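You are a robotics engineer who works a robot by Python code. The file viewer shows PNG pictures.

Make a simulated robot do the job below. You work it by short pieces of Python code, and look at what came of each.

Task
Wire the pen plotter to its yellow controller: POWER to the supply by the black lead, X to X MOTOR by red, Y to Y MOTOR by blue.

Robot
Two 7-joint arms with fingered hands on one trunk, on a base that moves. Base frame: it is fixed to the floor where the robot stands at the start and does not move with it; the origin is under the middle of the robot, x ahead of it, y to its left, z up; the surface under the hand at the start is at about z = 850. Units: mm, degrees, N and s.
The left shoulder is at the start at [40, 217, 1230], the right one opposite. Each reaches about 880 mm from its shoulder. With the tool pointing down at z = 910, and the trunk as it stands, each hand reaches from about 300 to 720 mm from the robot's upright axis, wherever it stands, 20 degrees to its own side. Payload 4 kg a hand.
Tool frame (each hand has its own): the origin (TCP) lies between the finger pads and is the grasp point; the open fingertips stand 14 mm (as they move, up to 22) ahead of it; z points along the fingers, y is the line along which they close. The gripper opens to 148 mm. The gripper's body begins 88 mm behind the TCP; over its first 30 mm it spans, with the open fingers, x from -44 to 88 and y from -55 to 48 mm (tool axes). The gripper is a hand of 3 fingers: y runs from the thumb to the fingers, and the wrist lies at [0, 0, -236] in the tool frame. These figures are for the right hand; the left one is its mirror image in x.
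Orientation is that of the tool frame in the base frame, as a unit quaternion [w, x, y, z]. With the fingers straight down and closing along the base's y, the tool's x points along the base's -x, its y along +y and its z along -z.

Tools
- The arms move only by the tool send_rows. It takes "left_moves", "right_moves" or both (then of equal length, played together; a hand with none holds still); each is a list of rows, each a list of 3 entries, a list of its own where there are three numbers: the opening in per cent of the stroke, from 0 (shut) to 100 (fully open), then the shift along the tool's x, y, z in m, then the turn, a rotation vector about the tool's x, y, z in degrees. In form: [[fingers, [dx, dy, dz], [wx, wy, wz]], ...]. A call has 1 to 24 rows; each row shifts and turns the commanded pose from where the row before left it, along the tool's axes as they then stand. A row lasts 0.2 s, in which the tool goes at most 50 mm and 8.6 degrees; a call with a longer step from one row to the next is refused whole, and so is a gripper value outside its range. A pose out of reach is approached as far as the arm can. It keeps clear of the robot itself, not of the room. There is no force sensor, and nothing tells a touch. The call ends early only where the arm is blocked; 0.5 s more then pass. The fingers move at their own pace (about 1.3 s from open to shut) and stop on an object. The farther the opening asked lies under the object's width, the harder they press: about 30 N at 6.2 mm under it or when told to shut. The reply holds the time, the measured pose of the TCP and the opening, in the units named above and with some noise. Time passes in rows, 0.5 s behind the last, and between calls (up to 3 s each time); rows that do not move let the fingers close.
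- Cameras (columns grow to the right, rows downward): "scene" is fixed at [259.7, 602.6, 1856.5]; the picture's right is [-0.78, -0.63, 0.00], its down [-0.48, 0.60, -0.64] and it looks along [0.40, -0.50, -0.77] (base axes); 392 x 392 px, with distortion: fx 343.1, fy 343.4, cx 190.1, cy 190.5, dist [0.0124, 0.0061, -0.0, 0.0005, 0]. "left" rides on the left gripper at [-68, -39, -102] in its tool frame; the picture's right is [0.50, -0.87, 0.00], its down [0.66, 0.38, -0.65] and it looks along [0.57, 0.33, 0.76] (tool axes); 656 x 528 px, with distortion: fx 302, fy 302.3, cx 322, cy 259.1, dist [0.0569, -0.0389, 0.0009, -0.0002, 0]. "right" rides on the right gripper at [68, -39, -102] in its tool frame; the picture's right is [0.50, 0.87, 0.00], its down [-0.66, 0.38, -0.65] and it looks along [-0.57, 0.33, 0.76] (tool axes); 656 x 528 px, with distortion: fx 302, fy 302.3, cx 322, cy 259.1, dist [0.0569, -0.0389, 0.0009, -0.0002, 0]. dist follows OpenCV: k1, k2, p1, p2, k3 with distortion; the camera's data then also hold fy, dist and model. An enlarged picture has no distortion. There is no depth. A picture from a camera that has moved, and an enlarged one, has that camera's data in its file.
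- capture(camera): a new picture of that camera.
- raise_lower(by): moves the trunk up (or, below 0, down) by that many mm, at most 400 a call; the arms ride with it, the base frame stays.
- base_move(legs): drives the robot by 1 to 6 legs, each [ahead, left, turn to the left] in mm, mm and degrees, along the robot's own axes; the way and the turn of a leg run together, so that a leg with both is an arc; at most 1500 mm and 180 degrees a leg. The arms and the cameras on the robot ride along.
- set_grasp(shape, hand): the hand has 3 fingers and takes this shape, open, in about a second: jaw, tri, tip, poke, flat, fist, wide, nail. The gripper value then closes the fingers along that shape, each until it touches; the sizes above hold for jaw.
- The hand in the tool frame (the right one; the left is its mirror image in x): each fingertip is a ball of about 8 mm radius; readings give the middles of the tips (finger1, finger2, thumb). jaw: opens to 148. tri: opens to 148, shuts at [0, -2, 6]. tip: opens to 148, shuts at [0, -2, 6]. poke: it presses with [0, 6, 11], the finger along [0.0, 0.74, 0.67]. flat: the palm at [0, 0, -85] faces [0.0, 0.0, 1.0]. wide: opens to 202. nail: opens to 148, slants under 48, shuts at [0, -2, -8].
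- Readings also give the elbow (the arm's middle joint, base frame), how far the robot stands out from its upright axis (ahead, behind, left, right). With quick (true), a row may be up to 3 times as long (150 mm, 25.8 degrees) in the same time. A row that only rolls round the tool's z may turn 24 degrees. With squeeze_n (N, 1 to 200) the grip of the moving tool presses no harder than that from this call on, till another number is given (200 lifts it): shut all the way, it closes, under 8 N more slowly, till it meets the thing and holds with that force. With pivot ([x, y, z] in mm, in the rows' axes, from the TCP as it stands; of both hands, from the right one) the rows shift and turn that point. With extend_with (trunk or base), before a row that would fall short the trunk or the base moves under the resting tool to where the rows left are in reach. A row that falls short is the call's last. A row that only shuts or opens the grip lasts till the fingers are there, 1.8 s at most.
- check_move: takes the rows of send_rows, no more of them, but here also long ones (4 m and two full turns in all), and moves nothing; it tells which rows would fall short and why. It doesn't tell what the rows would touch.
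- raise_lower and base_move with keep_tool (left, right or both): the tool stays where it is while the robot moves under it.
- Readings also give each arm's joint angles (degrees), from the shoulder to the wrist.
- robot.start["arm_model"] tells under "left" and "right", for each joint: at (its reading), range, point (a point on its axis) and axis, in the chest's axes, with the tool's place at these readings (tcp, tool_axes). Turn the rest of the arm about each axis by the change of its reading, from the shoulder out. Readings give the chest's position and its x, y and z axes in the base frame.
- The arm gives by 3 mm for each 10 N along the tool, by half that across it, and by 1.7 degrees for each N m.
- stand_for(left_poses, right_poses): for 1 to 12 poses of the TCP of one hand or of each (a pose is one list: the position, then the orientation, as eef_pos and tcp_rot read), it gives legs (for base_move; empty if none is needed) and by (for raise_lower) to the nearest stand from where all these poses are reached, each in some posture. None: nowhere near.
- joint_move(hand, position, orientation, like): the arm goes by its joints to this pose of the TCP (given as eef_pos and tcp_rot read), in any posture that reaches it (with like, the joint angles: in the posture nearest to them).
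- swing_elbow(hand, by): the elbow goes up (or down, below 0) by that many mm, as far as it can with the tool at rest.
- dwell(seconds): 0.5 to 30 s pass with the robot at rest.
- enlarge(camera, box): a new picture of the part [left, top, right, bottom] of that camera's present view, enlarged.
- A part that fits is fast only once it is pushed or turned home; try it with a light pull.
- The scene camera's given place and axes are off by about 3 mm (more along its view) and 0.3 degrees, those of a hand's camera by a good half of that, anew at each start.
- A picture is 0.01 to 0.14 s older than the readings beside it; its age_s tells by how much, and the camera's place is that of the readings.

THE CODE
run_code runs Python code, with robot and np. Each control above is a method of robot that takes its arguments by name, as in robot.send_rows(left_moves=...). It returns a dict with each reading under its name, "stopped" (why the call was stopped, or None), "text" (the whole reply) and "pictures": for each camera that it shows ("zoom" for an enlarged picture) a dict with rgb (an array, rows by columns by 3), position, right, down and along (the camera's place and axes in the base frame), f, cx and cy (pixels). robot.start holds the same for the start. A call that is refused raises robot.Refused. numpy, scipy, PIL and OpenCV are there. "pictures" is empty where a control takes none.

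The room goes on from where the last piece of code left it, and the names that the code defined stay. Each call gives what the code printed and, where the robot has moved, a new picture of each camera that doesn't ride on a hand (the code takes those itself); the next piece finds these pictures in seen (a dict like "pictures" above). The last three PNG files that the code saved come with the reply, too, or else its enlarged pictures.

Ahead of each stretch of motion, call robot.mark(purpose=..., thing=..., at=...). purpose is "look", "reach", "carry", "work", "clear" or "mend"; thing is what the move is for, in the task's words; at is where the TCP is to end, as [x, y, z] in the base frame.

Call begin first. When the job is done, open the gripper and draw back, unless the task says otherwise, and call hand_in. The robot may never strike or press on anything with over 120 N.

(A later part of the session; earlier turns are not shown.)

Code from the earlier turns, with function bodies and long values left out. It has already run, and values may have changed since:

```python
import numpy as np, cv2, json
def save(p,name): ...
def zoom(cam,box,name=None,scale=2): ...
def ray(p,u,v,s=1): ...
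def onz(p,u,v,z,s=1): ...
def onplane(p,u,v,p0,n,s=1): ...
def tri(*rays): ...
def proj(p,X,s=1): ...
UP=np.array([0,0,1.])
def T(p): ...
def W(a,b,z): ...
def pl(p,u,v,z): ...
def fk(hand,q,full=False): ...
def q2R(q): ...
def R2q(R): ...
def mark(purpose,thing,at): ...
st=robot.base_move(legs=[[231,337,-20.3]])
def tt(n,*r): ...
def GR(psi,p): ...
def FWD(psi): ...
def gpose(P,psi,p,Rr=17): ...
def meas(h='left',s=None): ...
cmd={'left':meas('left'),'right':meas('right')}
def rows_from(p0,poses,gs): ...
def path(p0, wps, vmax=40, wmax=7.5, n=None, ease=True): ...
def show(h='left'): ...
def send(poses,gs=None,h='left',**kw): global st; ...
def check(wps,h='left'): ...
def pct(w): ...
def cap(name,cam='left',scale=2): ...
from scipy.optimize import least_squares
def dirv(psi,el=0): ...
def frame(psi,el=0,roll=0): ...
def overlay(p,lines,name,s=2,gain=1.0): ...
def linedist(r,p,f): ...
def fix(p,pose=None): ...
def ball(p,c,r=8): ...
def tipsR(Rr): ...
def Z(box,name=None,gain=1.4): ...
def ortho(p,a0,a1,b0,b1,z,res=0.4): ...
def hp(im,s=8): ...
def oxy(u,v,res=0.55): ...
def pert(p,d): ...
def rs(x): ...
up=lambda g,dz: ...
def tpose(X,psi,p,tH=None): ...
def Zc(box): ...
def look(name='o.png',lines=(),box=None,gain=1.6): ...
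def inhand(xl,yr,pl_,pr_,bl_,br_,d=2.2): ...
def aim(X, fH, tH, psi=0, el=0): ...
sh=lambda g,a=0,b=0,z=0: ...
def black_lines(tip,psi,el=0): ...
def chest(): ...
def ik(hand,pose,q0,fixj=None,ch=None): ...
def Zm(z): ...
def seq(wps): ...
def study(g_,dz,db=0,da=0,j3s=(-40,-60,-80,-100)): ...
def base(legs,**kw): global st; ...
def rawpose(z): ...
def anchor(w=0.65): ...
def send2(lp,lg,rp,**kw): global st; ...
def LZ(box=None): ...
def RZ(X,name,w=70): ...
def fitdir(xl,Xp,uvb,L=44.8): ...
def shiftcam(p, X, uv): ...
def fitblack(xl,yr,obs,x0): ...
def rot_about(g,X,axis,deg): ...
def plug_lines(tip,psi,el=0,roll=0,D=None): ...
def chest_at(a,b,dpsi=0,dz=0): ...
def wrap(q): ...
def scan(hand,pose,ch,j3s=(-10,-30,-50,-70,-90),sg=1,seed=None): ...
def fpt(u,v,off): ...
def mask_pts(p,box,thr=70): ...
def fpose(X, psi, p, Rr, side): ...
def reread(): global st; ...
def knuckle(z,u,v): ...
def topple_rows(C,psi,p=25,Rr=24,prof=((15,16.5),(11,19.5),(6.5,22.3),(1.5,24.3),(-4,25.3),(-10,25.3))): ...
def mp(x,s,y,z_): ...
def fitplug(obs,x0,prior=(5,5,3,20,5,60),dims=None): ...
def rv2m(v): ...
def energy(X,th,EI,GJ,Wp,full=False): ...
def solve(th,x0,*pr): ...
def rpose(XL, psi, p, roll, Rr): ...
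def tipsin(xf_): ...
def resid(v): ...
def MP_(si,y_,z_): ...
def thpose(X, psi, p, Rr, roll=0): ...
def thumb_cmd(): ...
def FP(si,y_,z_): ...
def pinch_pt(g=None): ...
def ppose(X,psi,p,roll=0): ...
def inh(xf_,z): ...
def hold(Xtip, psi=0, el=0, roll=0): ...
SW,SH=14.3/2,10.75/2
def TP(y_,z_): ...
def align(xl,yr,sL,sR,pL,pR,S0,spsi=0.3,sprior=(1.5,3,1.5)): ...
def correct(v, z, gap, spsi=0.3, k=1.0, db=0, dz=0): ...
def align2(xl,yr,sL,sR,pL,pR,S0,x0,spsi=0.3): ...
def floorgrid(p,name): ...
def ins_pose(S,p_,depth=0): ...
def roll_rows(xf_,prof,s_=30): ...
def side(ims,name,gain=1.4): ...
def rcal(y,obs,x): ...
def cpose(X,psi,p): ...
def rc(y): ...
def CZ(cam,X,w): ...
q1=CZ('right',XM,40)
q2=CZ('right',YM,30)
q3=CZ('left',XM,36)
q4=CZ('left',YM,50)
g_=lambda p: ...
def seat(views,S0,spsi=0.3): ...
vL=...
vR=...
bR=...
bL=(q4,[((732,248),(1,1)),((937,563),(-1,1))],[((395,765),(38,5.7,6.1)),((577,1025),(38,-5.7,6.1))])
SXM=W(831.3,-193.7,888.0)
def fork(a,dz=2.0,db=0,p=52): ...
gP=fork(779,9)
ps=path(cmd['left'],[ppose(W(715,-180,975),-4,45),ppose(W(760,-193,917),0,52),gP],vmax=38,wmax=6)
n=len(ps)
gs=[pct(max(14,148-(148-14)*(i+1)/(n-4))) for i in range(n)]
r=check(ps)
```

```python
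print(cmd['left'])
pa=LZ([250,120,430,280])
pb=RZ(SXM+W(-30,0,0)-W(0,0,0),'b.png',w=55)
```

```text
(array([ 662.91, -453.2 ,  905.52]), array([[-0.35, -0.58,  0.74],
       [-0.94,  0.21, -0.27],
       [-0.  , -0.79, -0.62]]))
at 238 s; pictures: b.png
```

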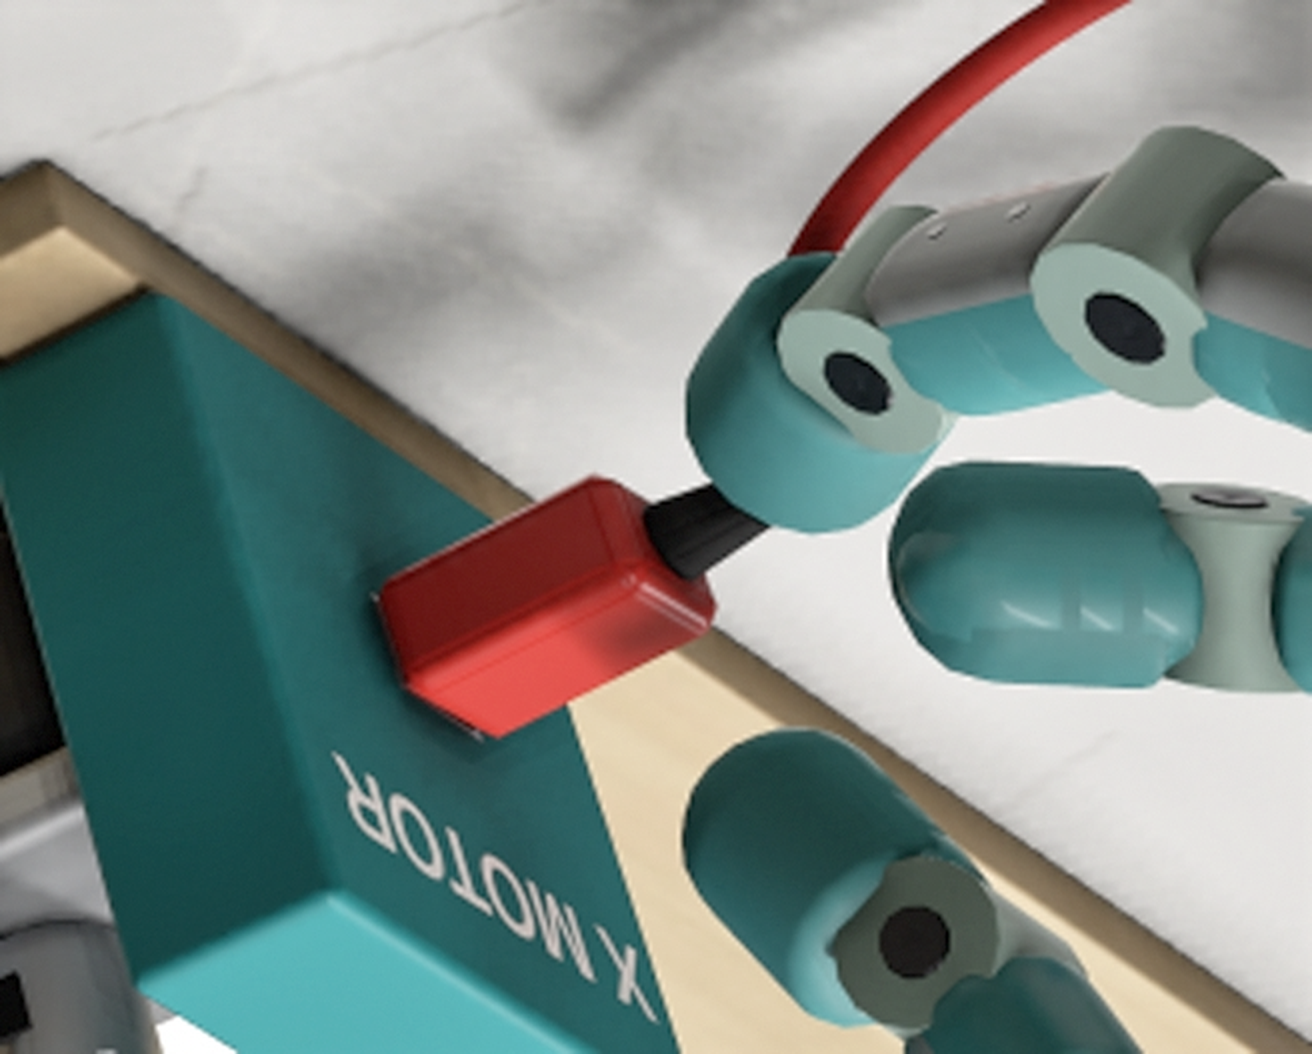

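```python
overlay(pa,[],'a.png',gain=1.2)
print(T(SXM))
r=robot.capture(camera='left'); print(r['text'][:1500])
```

```text
[ 831.3 -193.7  888. ]
taken
at 238 s; pictures: a.png
```

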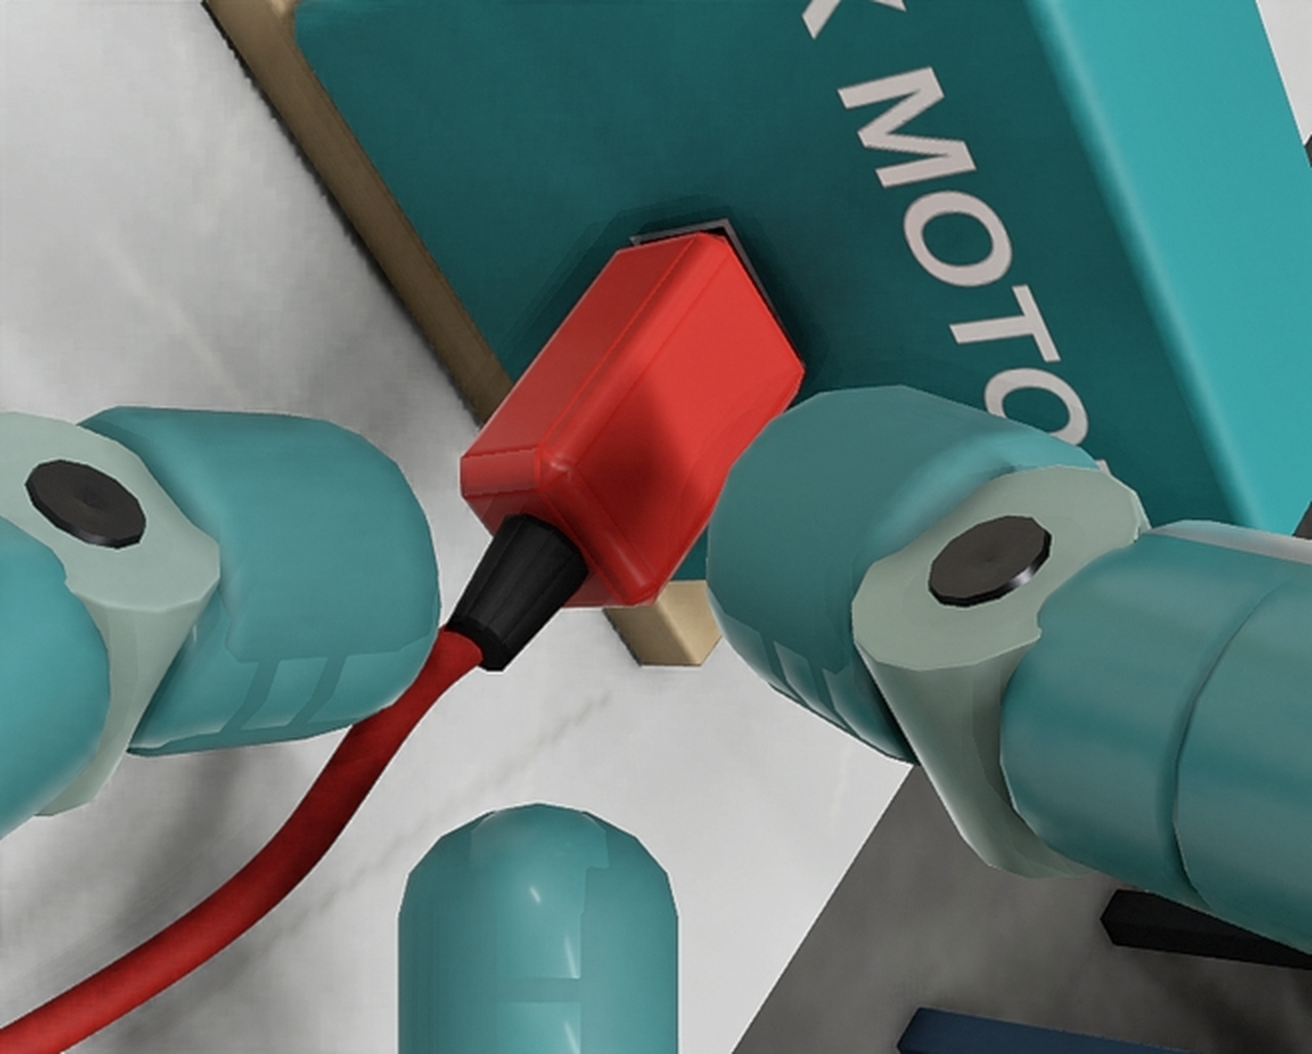

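```python
def ray2(p,uv,s=2):
    u,v=np.array(uv)/s
    d=np.array(p['along'])+np.array(p['right'])*(u-p['cx'])/p['f']+np.array(p['down'])*(v-p['cy'])/p['f']
    return np.array(p['position']),d/np.linalg.norm(d)
def tri2(a,b):
    M=np.zeros((3,3)); r=np.zeros(3)
    for o,d in (a,b):
        Q=np.eye(3)-np.outer(d,d); M+=Q; r+=Q@o
    X=np.linalg.solve(M,r); return T(X),np.linalg.norm(np.cross(X-a[0],a[1]))
print(pa['rgb'].shape,pb['rgb'].shape)
print('sock TL',tri2(ray2(pa,(729,219)),ray2(pb,(485,740))))
print('rear TL',tri2(ray2(pa,(575,472)),ray2(pb,(705,631))))
print('rear TR',tri2(ray2(pa,(660,580)),ray2(pb,(632,588))))
print(SW,SH)
show()
for nm,p in (('L',pa),('R',pb)):
    P,R=meas()
    print(nm,[proj(p,P+R@np.array(t),2)[0].round() for t in st['left_fingertips']])
v=seat([(pa,[((629,237),(1,-1)),((729,219),(1,1))],[((575,472),(38,5.7,6.1)),((660,580),(38,-5.7,6.1))]),(pb,[((371,594),(-1,-1)),((401,684),(-1,1)),((485,740),(1,1))],[((632,588),(38,-5.7,6.1)),((705,631),(38,5.7,6.1))])],T(SXM))
```

```text
(527, 656, 3) (527, 656, 3)
sock TL (array([ 830.16, -186.92,  894.06]), np.float64(1.167318253269969))
rear TL (array([ 804.17, -189.59,  895.01]), np.float64(1.1552994514198895))
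rear TR (array([ 805.19, -201.03,  895.07]), np.float64(1.3491029319513572))
7.15 5.375
left t 237.9 stopped None TCP [ 779.94 -194.86  908.7 ] err(a,b,z) [ 0.63 -1.16  3.18] rot err [ 0.2   0.23 -0.15] w 19.9
  tips [[-14.0, 7.9, 5.3], [14.6, 9.5, 5.5], [0.3, -20.0, 5.9]] ->  [[779.2, -180.8, 899.3], [778.3, -209.4, 897.8], [796.9, -195.2, 920.8]]
  q [28.9, 62.8, -38.6, 97.7, -156.4, 48.1, 25.6] elbow [ 326.38 -107.05 1087.6 ] chest [ 175.89 -637.04 1232.6 ]
L [array([330., 635.]), array([535., 937.]), array([829., 608.])]
R [array([993., 610.]), array([835., 474.]), array([818., 830.])]
depth 12.06 dy 0.24 dz 0.01 psi 3.6 el -0.8 roll -0.8 cam [-1.1 -0.  -1.1  1.1] res [1, 1, 0, -2, 1, -1, -3, 2, 3, -7, 1, 4, -3, 2, 0, 2, -2, 0]
at 238 s; pictures: none, as the robot has not moved
```

```python
g=fork(803.5,1.5)
robot.mark(purpose='mend',thing='red plug at X MOTOR: press home again',at=[float(x) for x in g[0]])
poses=[fork(781,8.5),fork(785,7),fork(789,5),fork(792.5,3),fork(795.5,1.8),fork(797.5,1.5),fork(799.5,1.5),fork(801.5,1.5),fork(803.5,1.5),fork(803.5,1.5)]
send(poses)
pa=LZ([250,120,430,280]); overlay(pa,[],'a.png',gain=1.2)
pb=RZ(SXM+W(-30,0,0)-W(0,0,0),'b.png',w=55)
```

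```text
left t 240.4 stopped None TCP [ 801.58 -195.66  899.7 ] err(a,b,z) [-2.23 -1.96  1.68] rot err [ 0.2   0.23 -0.15] w 13.3
  tips [[-15.1, 7.3, 7.3], [14.1, 7.6, 7.7], [0.3, -15.7, 5.7]] ->  [[802.8, -180.5, 889.5], [802.9, -209.7, 888.9], [815.8, -196.0, 908.5]]
  q [32.5, 59.0, -40.2, 91.8, -154.8, 47.4, 21.7] elbow [ 344.11 -121.15 1071.7 ] chest [ 175.91 -636.82 1232.5 ]
at 240 s; pictures: scene, a.png, b.png
```

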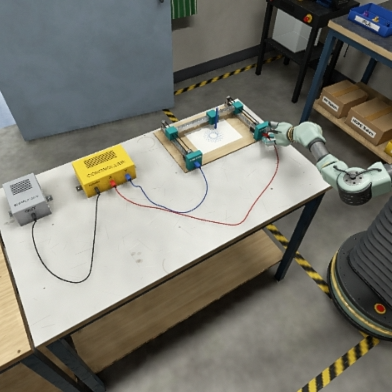

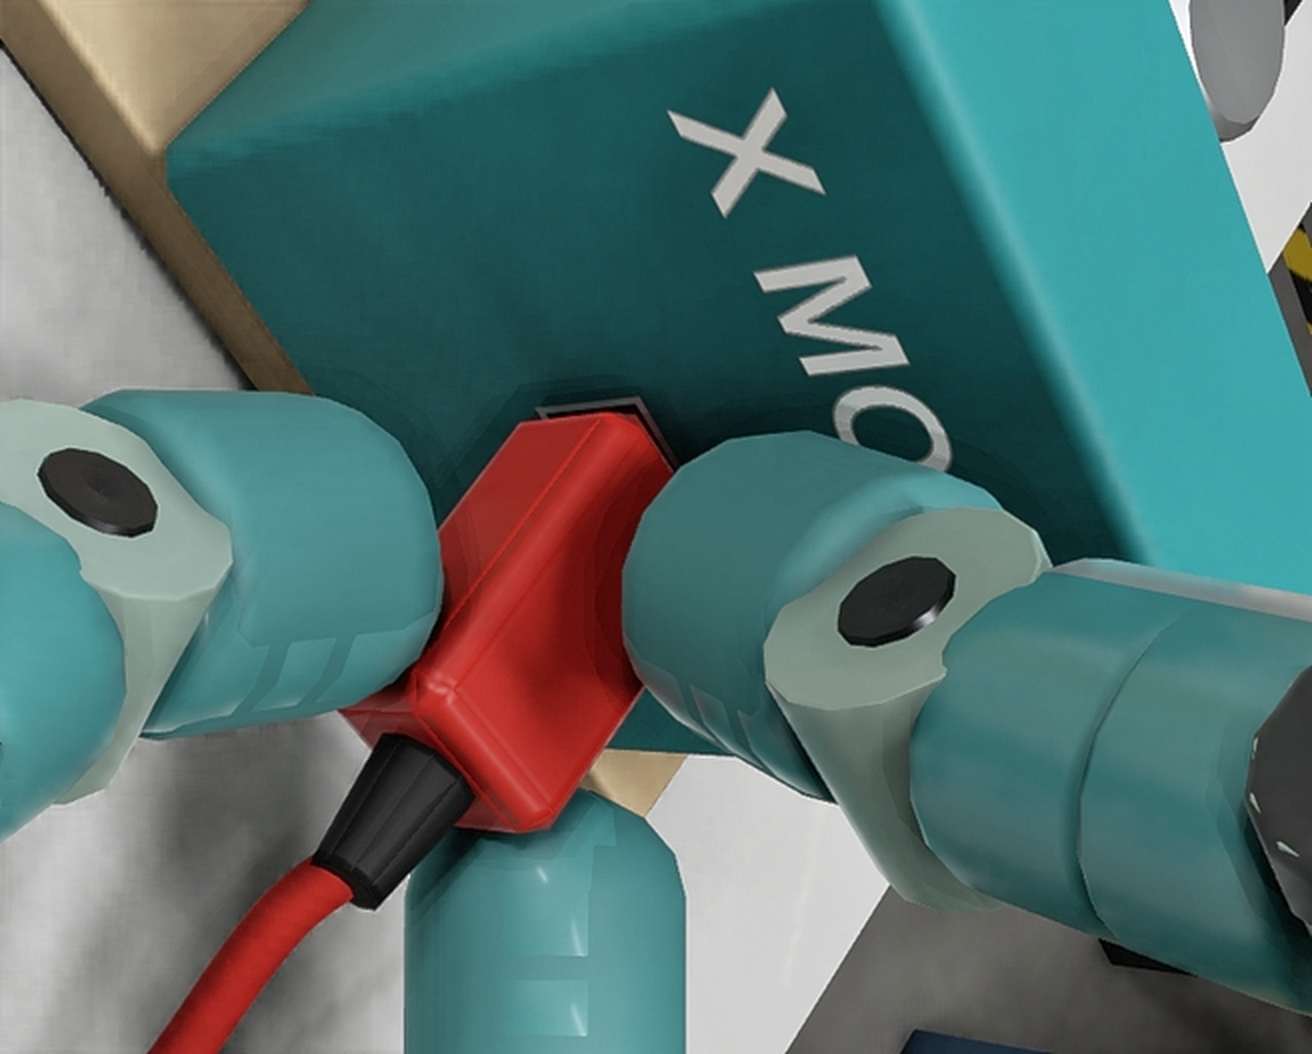

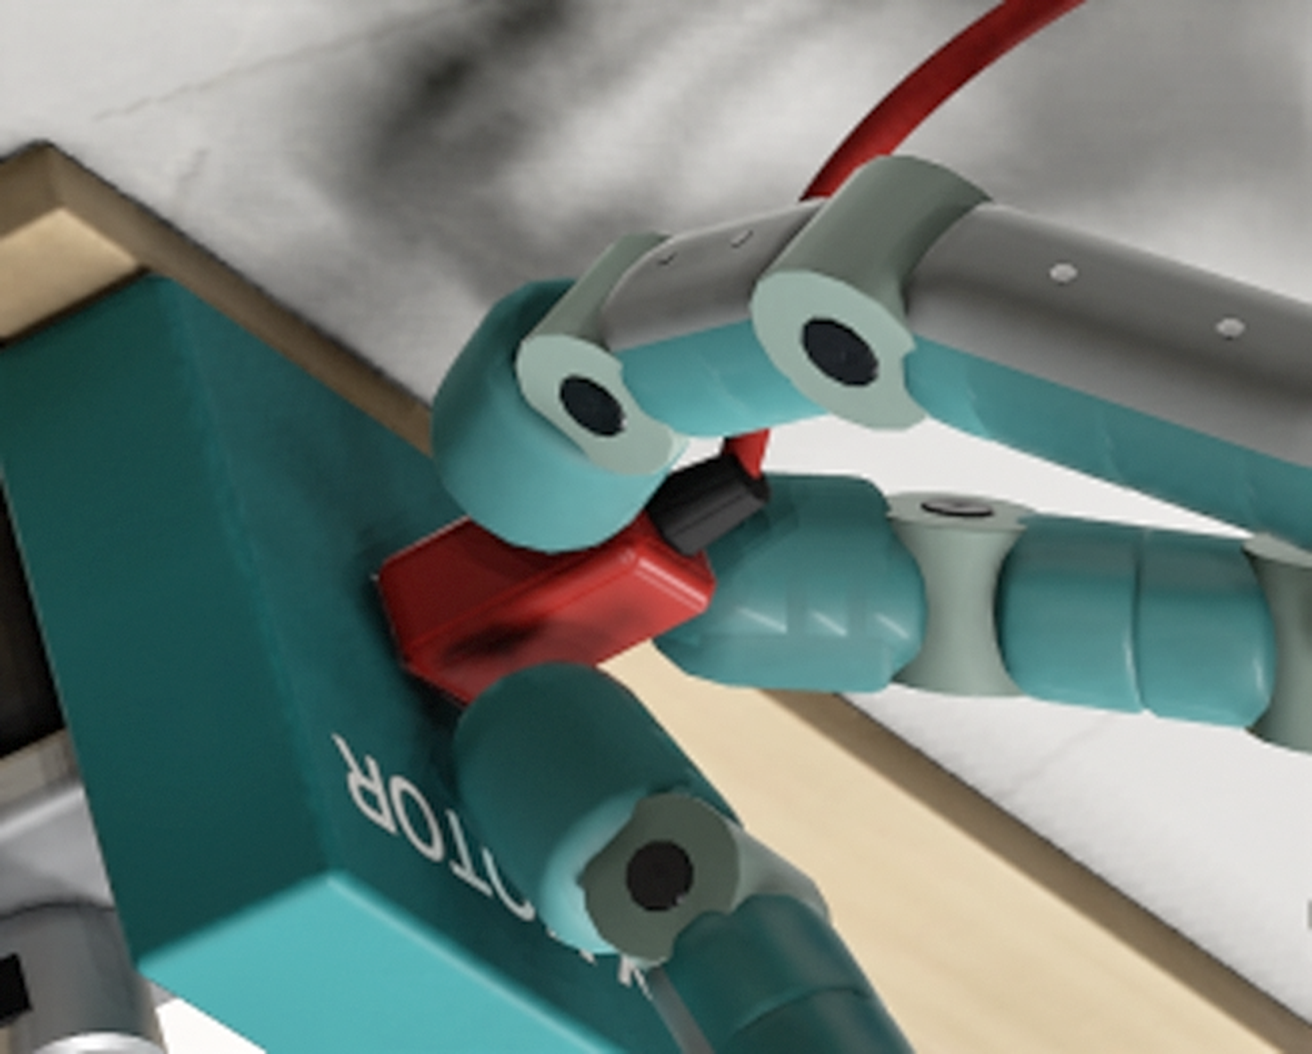

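```python
poses=[fork(803.5,1.5),fork(804.5,1.5,1.2),fork(806,1.5,2.2),fork(807.5,1.5,2.8),fork(807.5,1.5,2.8)]
send(poses,pct(8))
pa=LZ([250,120,430,280]); overlay(pa,[],'a.png',gain=1.2)
pb=RZ(SXM+W(-30,0,0)-W(0,0,0),'b.png',w=55)
```

```text
left t 241.9 stopped None TCP [ 803.73 -194.86  899.2 ] err(a,b,z) [-4.08 -3.96  1.18] rot err [ 0.03  0.35 -0.23] w 12.6
  tips [[-12.8, 4.9, 4.5], [11.4, 5.6, 5.7], [-0.4, -5.7, 1.9]] ->  [[804.3, -182.1, 892.6], [804.7, -206.3, 891.3], [808.8, -194.5, 902.5]]
  q [32.9, 58.8, -40.4, 90.9, -153.8, 47.0, 20.9] elbow [ 349.17 -121.83 1073.  ] chest [ 174.02 -638.06 1233.2 ]
at 242 s; pictures: scene, a.png, b.png
```

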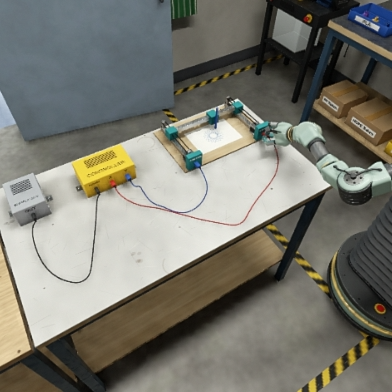

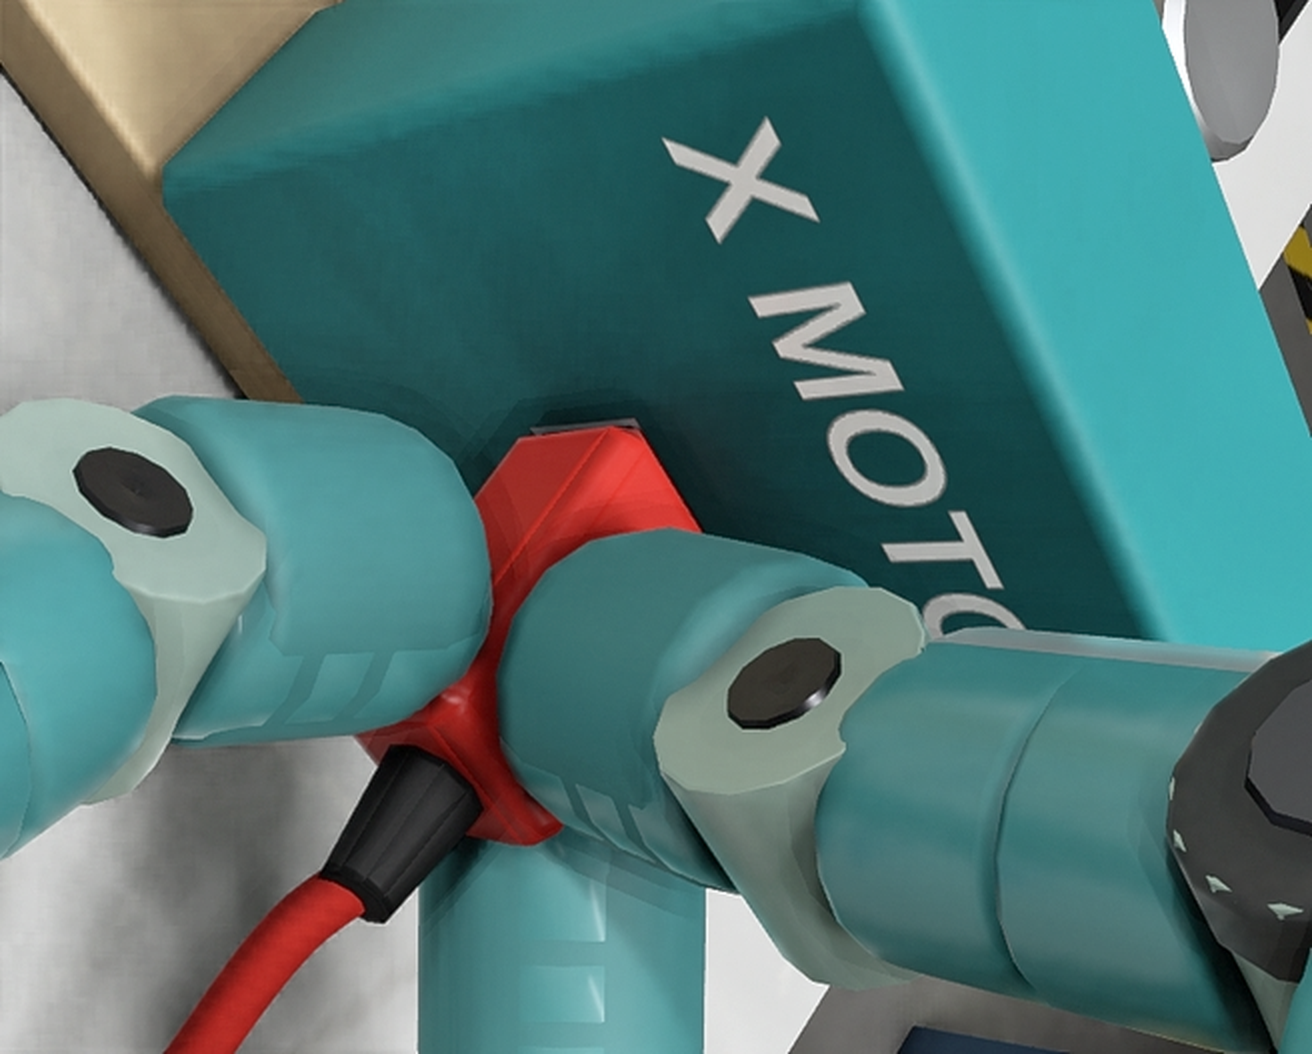

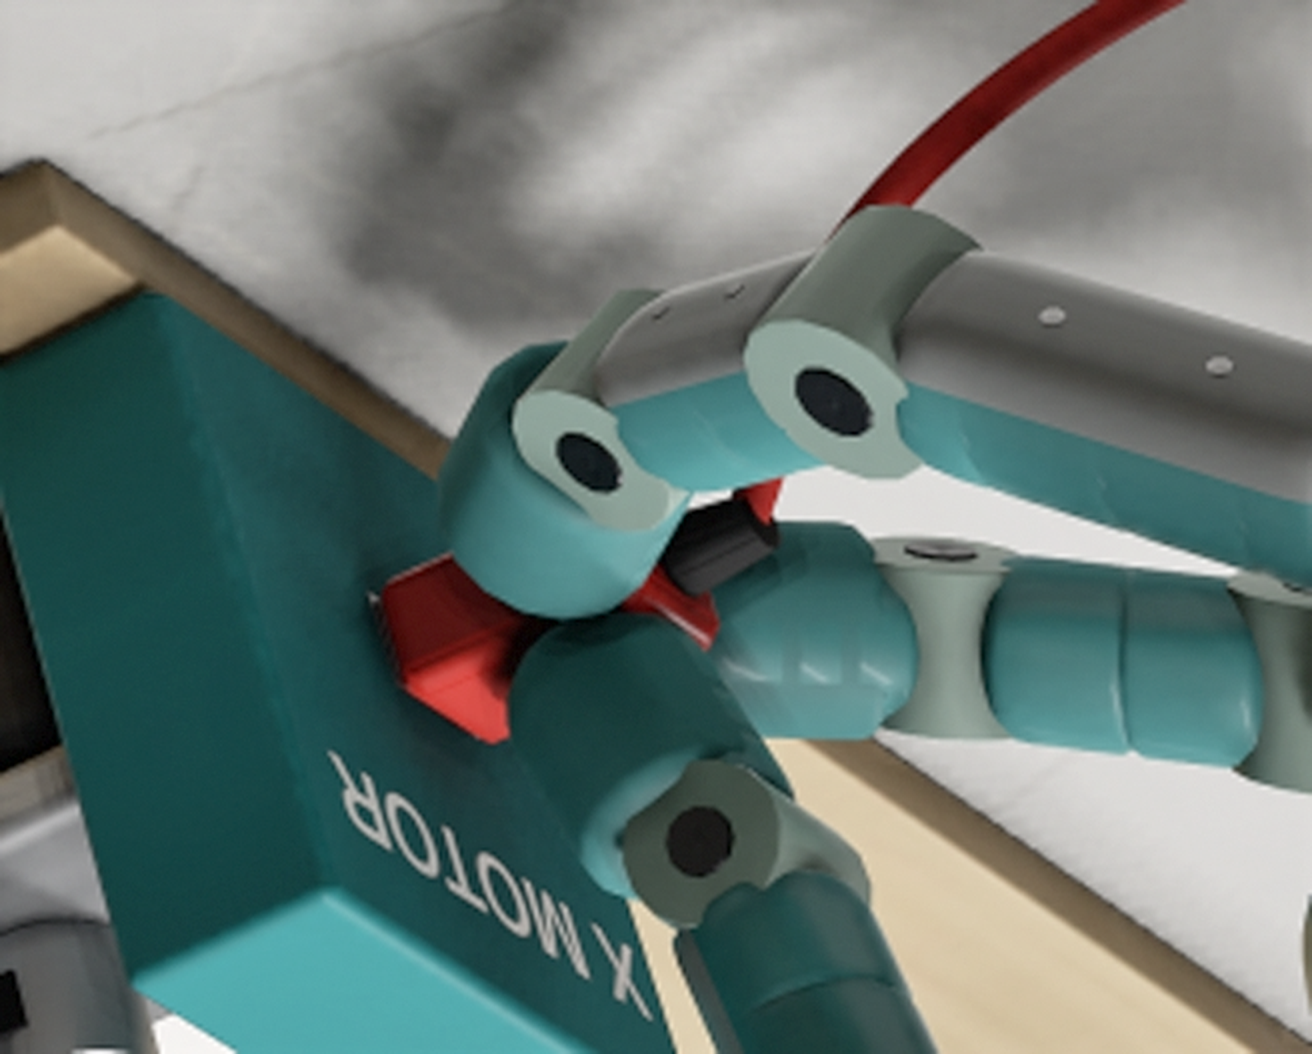

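```python
z1=CZ('left',W(830.5,-194.1,888.7),55); z1=fix(z1)
z2=CZ('right',W(830.5,-194.1,888.7),30)
overlay(z1,[],'a.png',gain=1.3); overlay(z2,[],'b.png',gain=1.5)
```

```text
left 336 197
right 431 351
at 242 s; pictures: a.png, b.png
```

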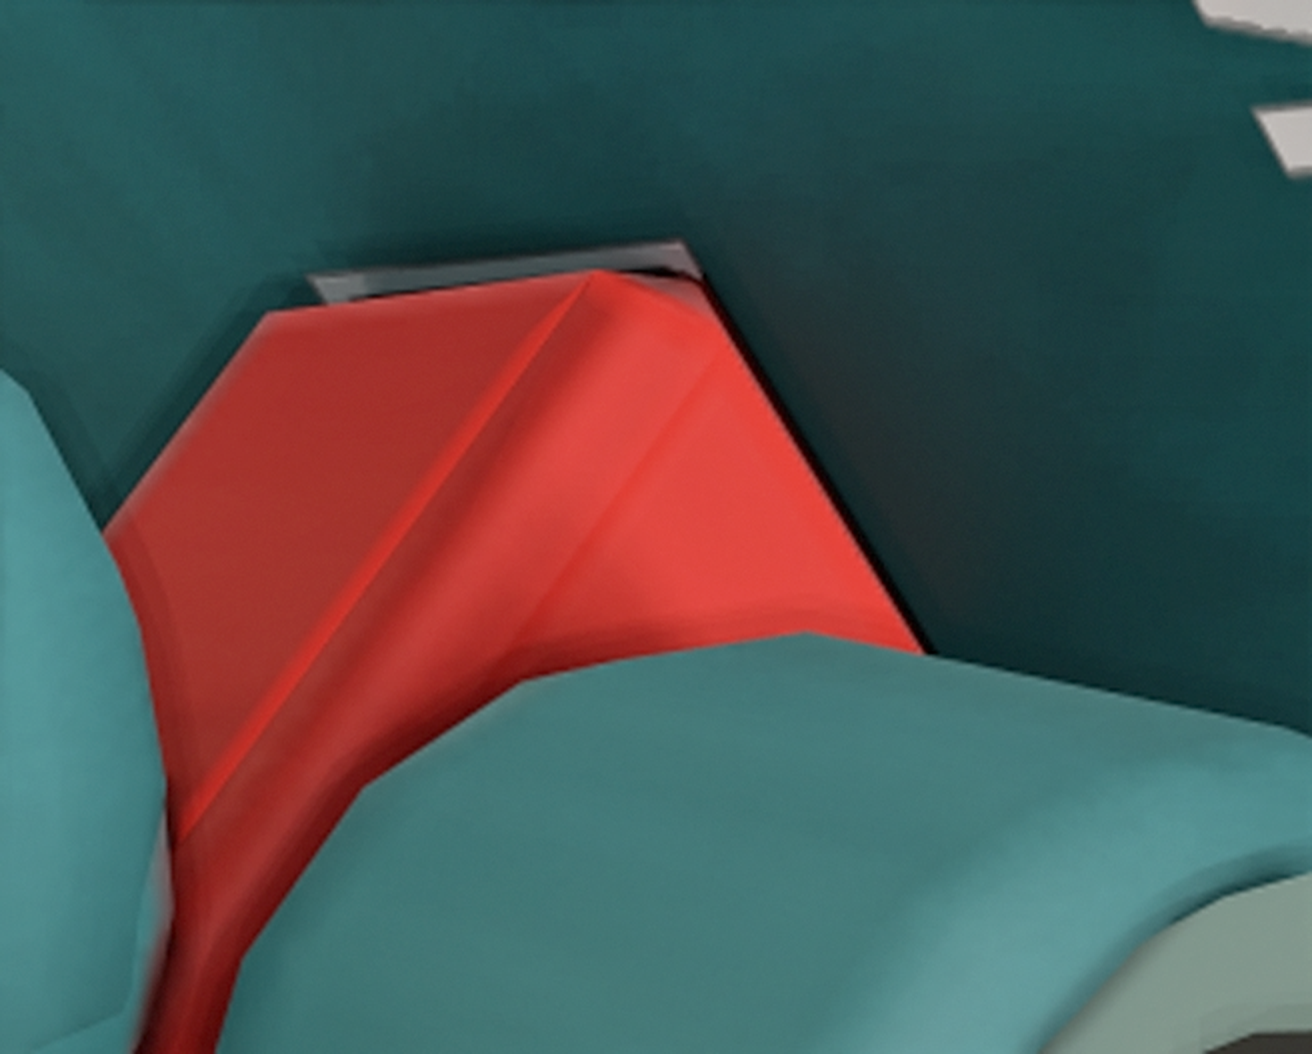

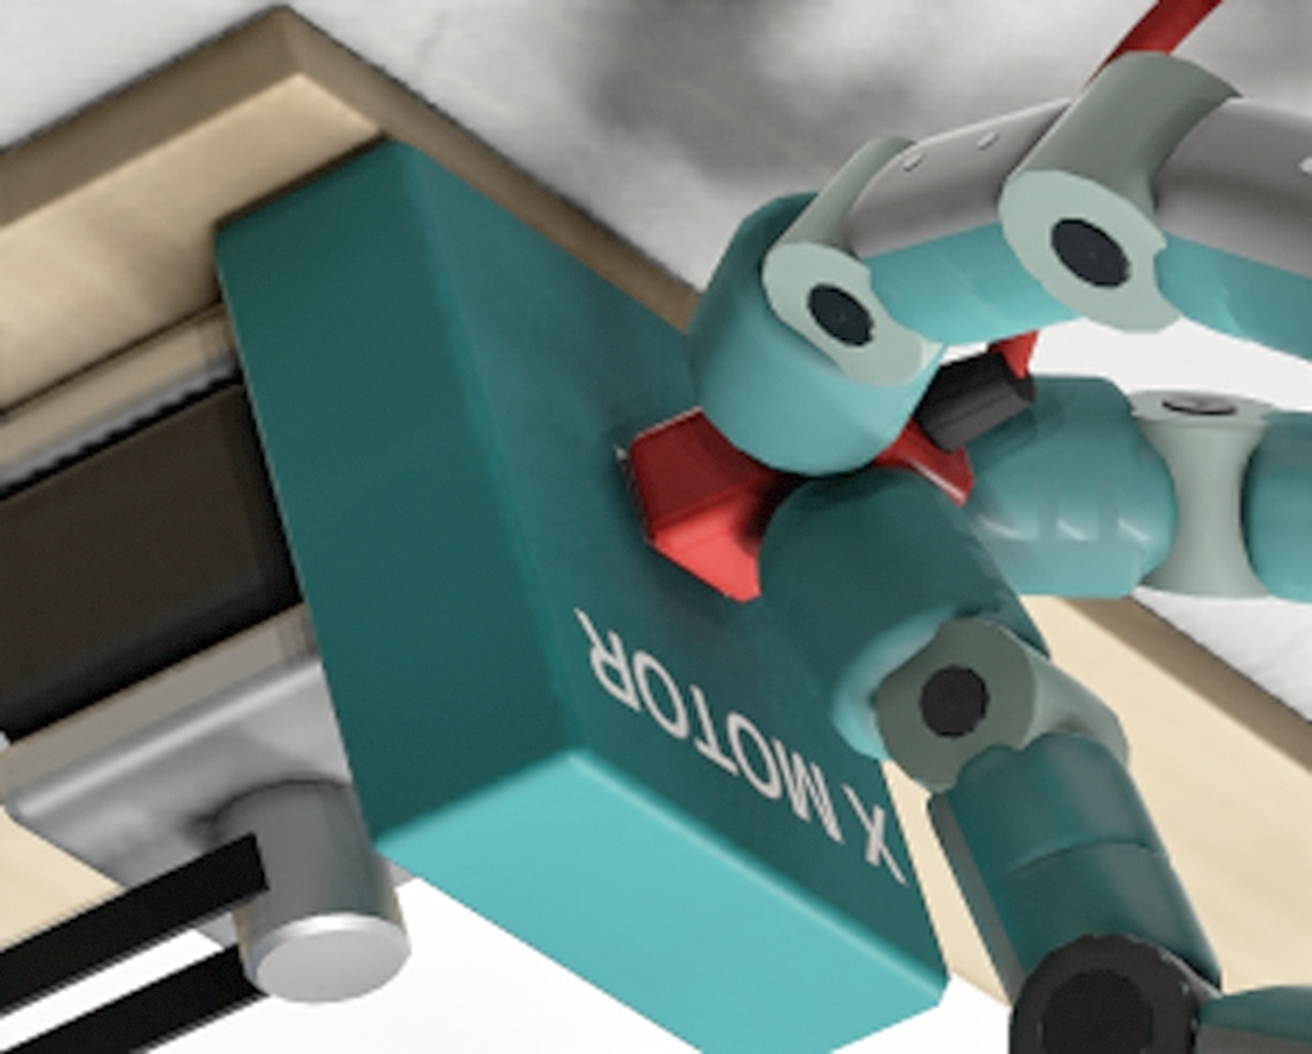

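```python
zz1,zz2=z1,z2
send([fork(809,1.3,2.3),fork(810.5,1.2,2.0),fork(810.5,1.2,2.0)],pct(8))
z1=CZ('left',W(830.5,-194.1,888.7),55); z1=fix(z1)
z2=CZ('right',W(830.5,-194.1,888.7),30)
overlay(z1,[],'a.png',gain=1.3); overlay(z2,[],'b.png',gain=1.5)
```

```text
left t 242.8 stopped None TCP [ 805.12 -194.88  899.4 ] err(a,b,z) [-5.68 -3.18  1.68] rot err [ 0.07  0.32 -0.1 ] w 12.8
  tips [[-12.9, 6.2, 5.6], [12.2, 6.3, 5.2], [-0.5, -5.0, 1.4]] ->  [[805.7, -182.0, 891.1], [805.3, -207.1, 891.2], [809.3, -194.4, 902.5]]
  q [33.4, 58.5, -40.6, 90.3, -153.5, 47.1, 20.4] elbow [ 350.12 -124.68 1075.3 ] chest [ 175.01 -638.12 1232.5 ]
left 334 199
right 430 352
at 243 s; pictures: scene, a.png, b.png
```

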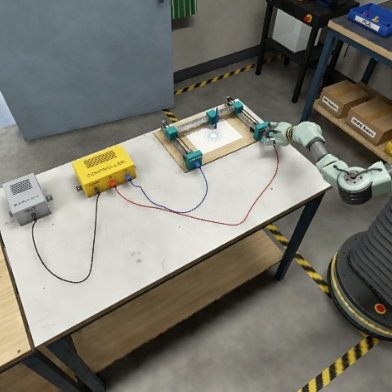

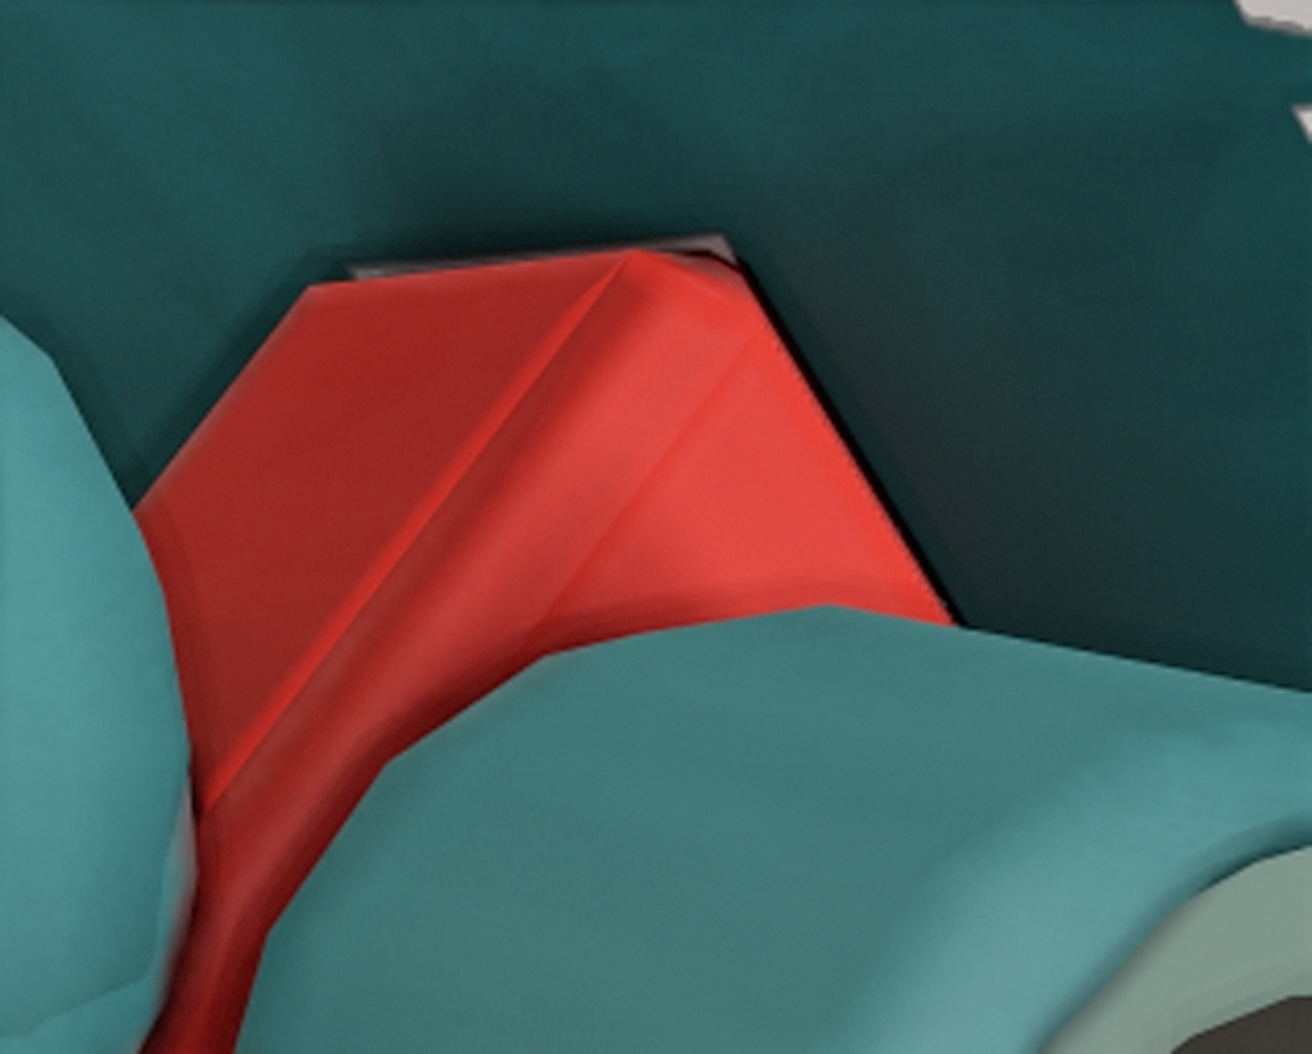

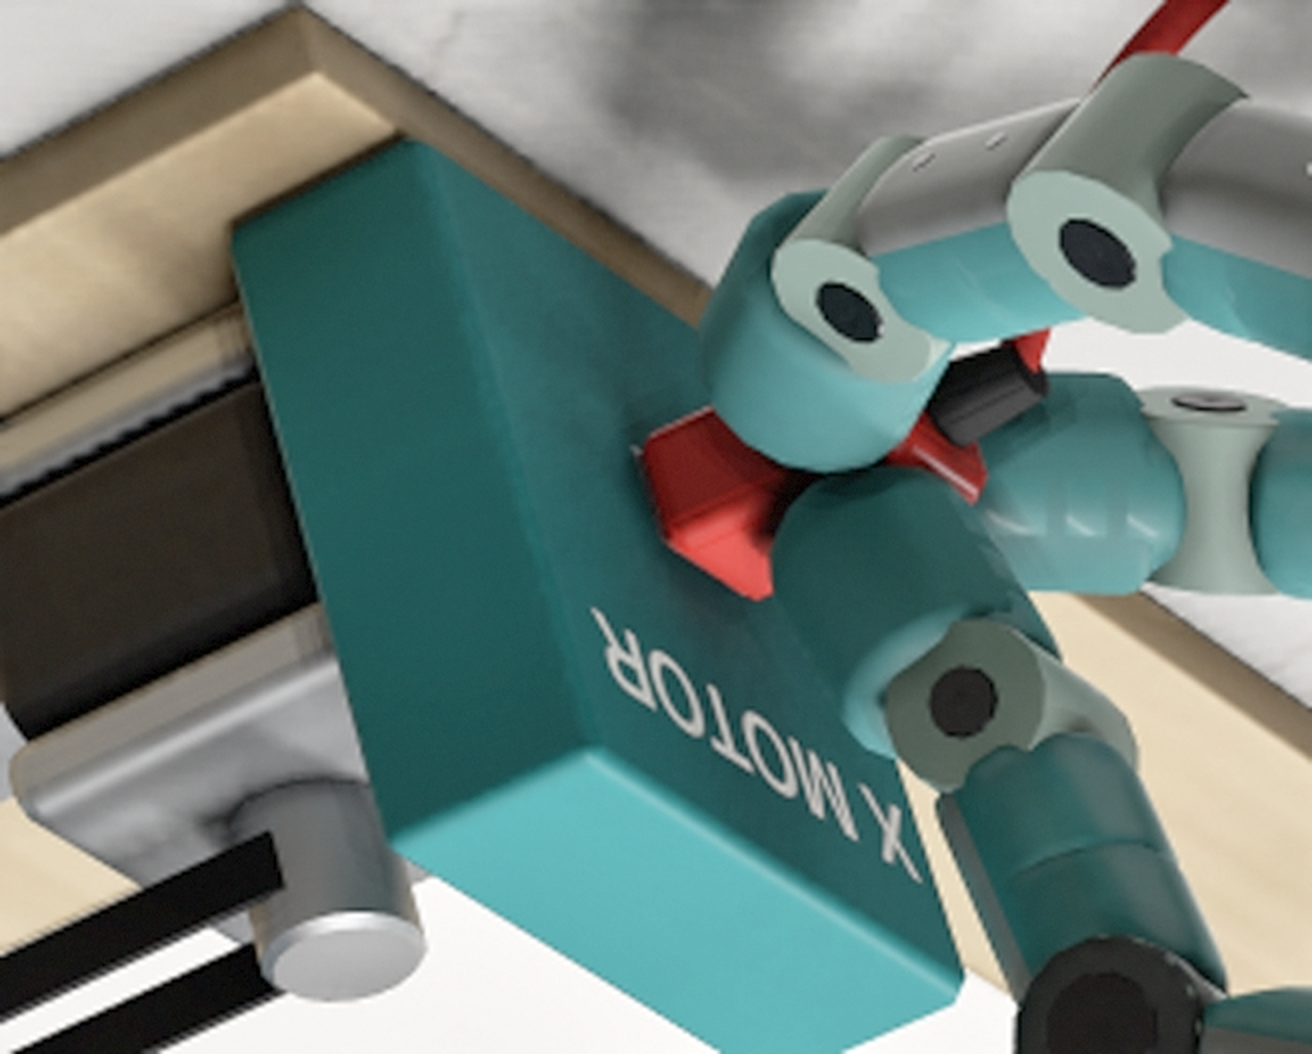

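```python
zy1,zy2=z1,z2
send([fork(812.3,1.0,2.0),fork(814,0.8,2.0),fork(814,0.8,2.0)],pct(8))
z1=CZ('left',W(830.5,-194.1,888.7),55); z1=fix(z1)
z2=CZ('right',W(830.5,-194.1,888.7),30)
overlay(z1,[],'a.png',gain=1.3); overlay(z2,[],'b.png',gain=1.5)
```

```text
left t 243.6 stopped None TCP [ 805.22 -194.84  898.9 ] err(a,b,z) [-9.09 -3.14  1.58] rot err [ 0.26  0.5  -0.19] w 12.9
  tips [[-12.8, 7.1, 6.1], [11.6, 6.8, 5.0], [0.0, -3.7, 0.9]] ->  [[805.6, -182.0, 889.6], [804.9, -206.4, 890.4], [808.2, -194.9, 901.2]]
  q [33.8, 58.2, -40.8, 89.8, -153.2, 47.2, 19.9] elbow [ 350.1  -124.05 1072.  ] chest [ 172.66 -636.97 1231.9 ]
left 335 201
right 430 351
at 244 s; pictures: scene, a.png, b.png
```

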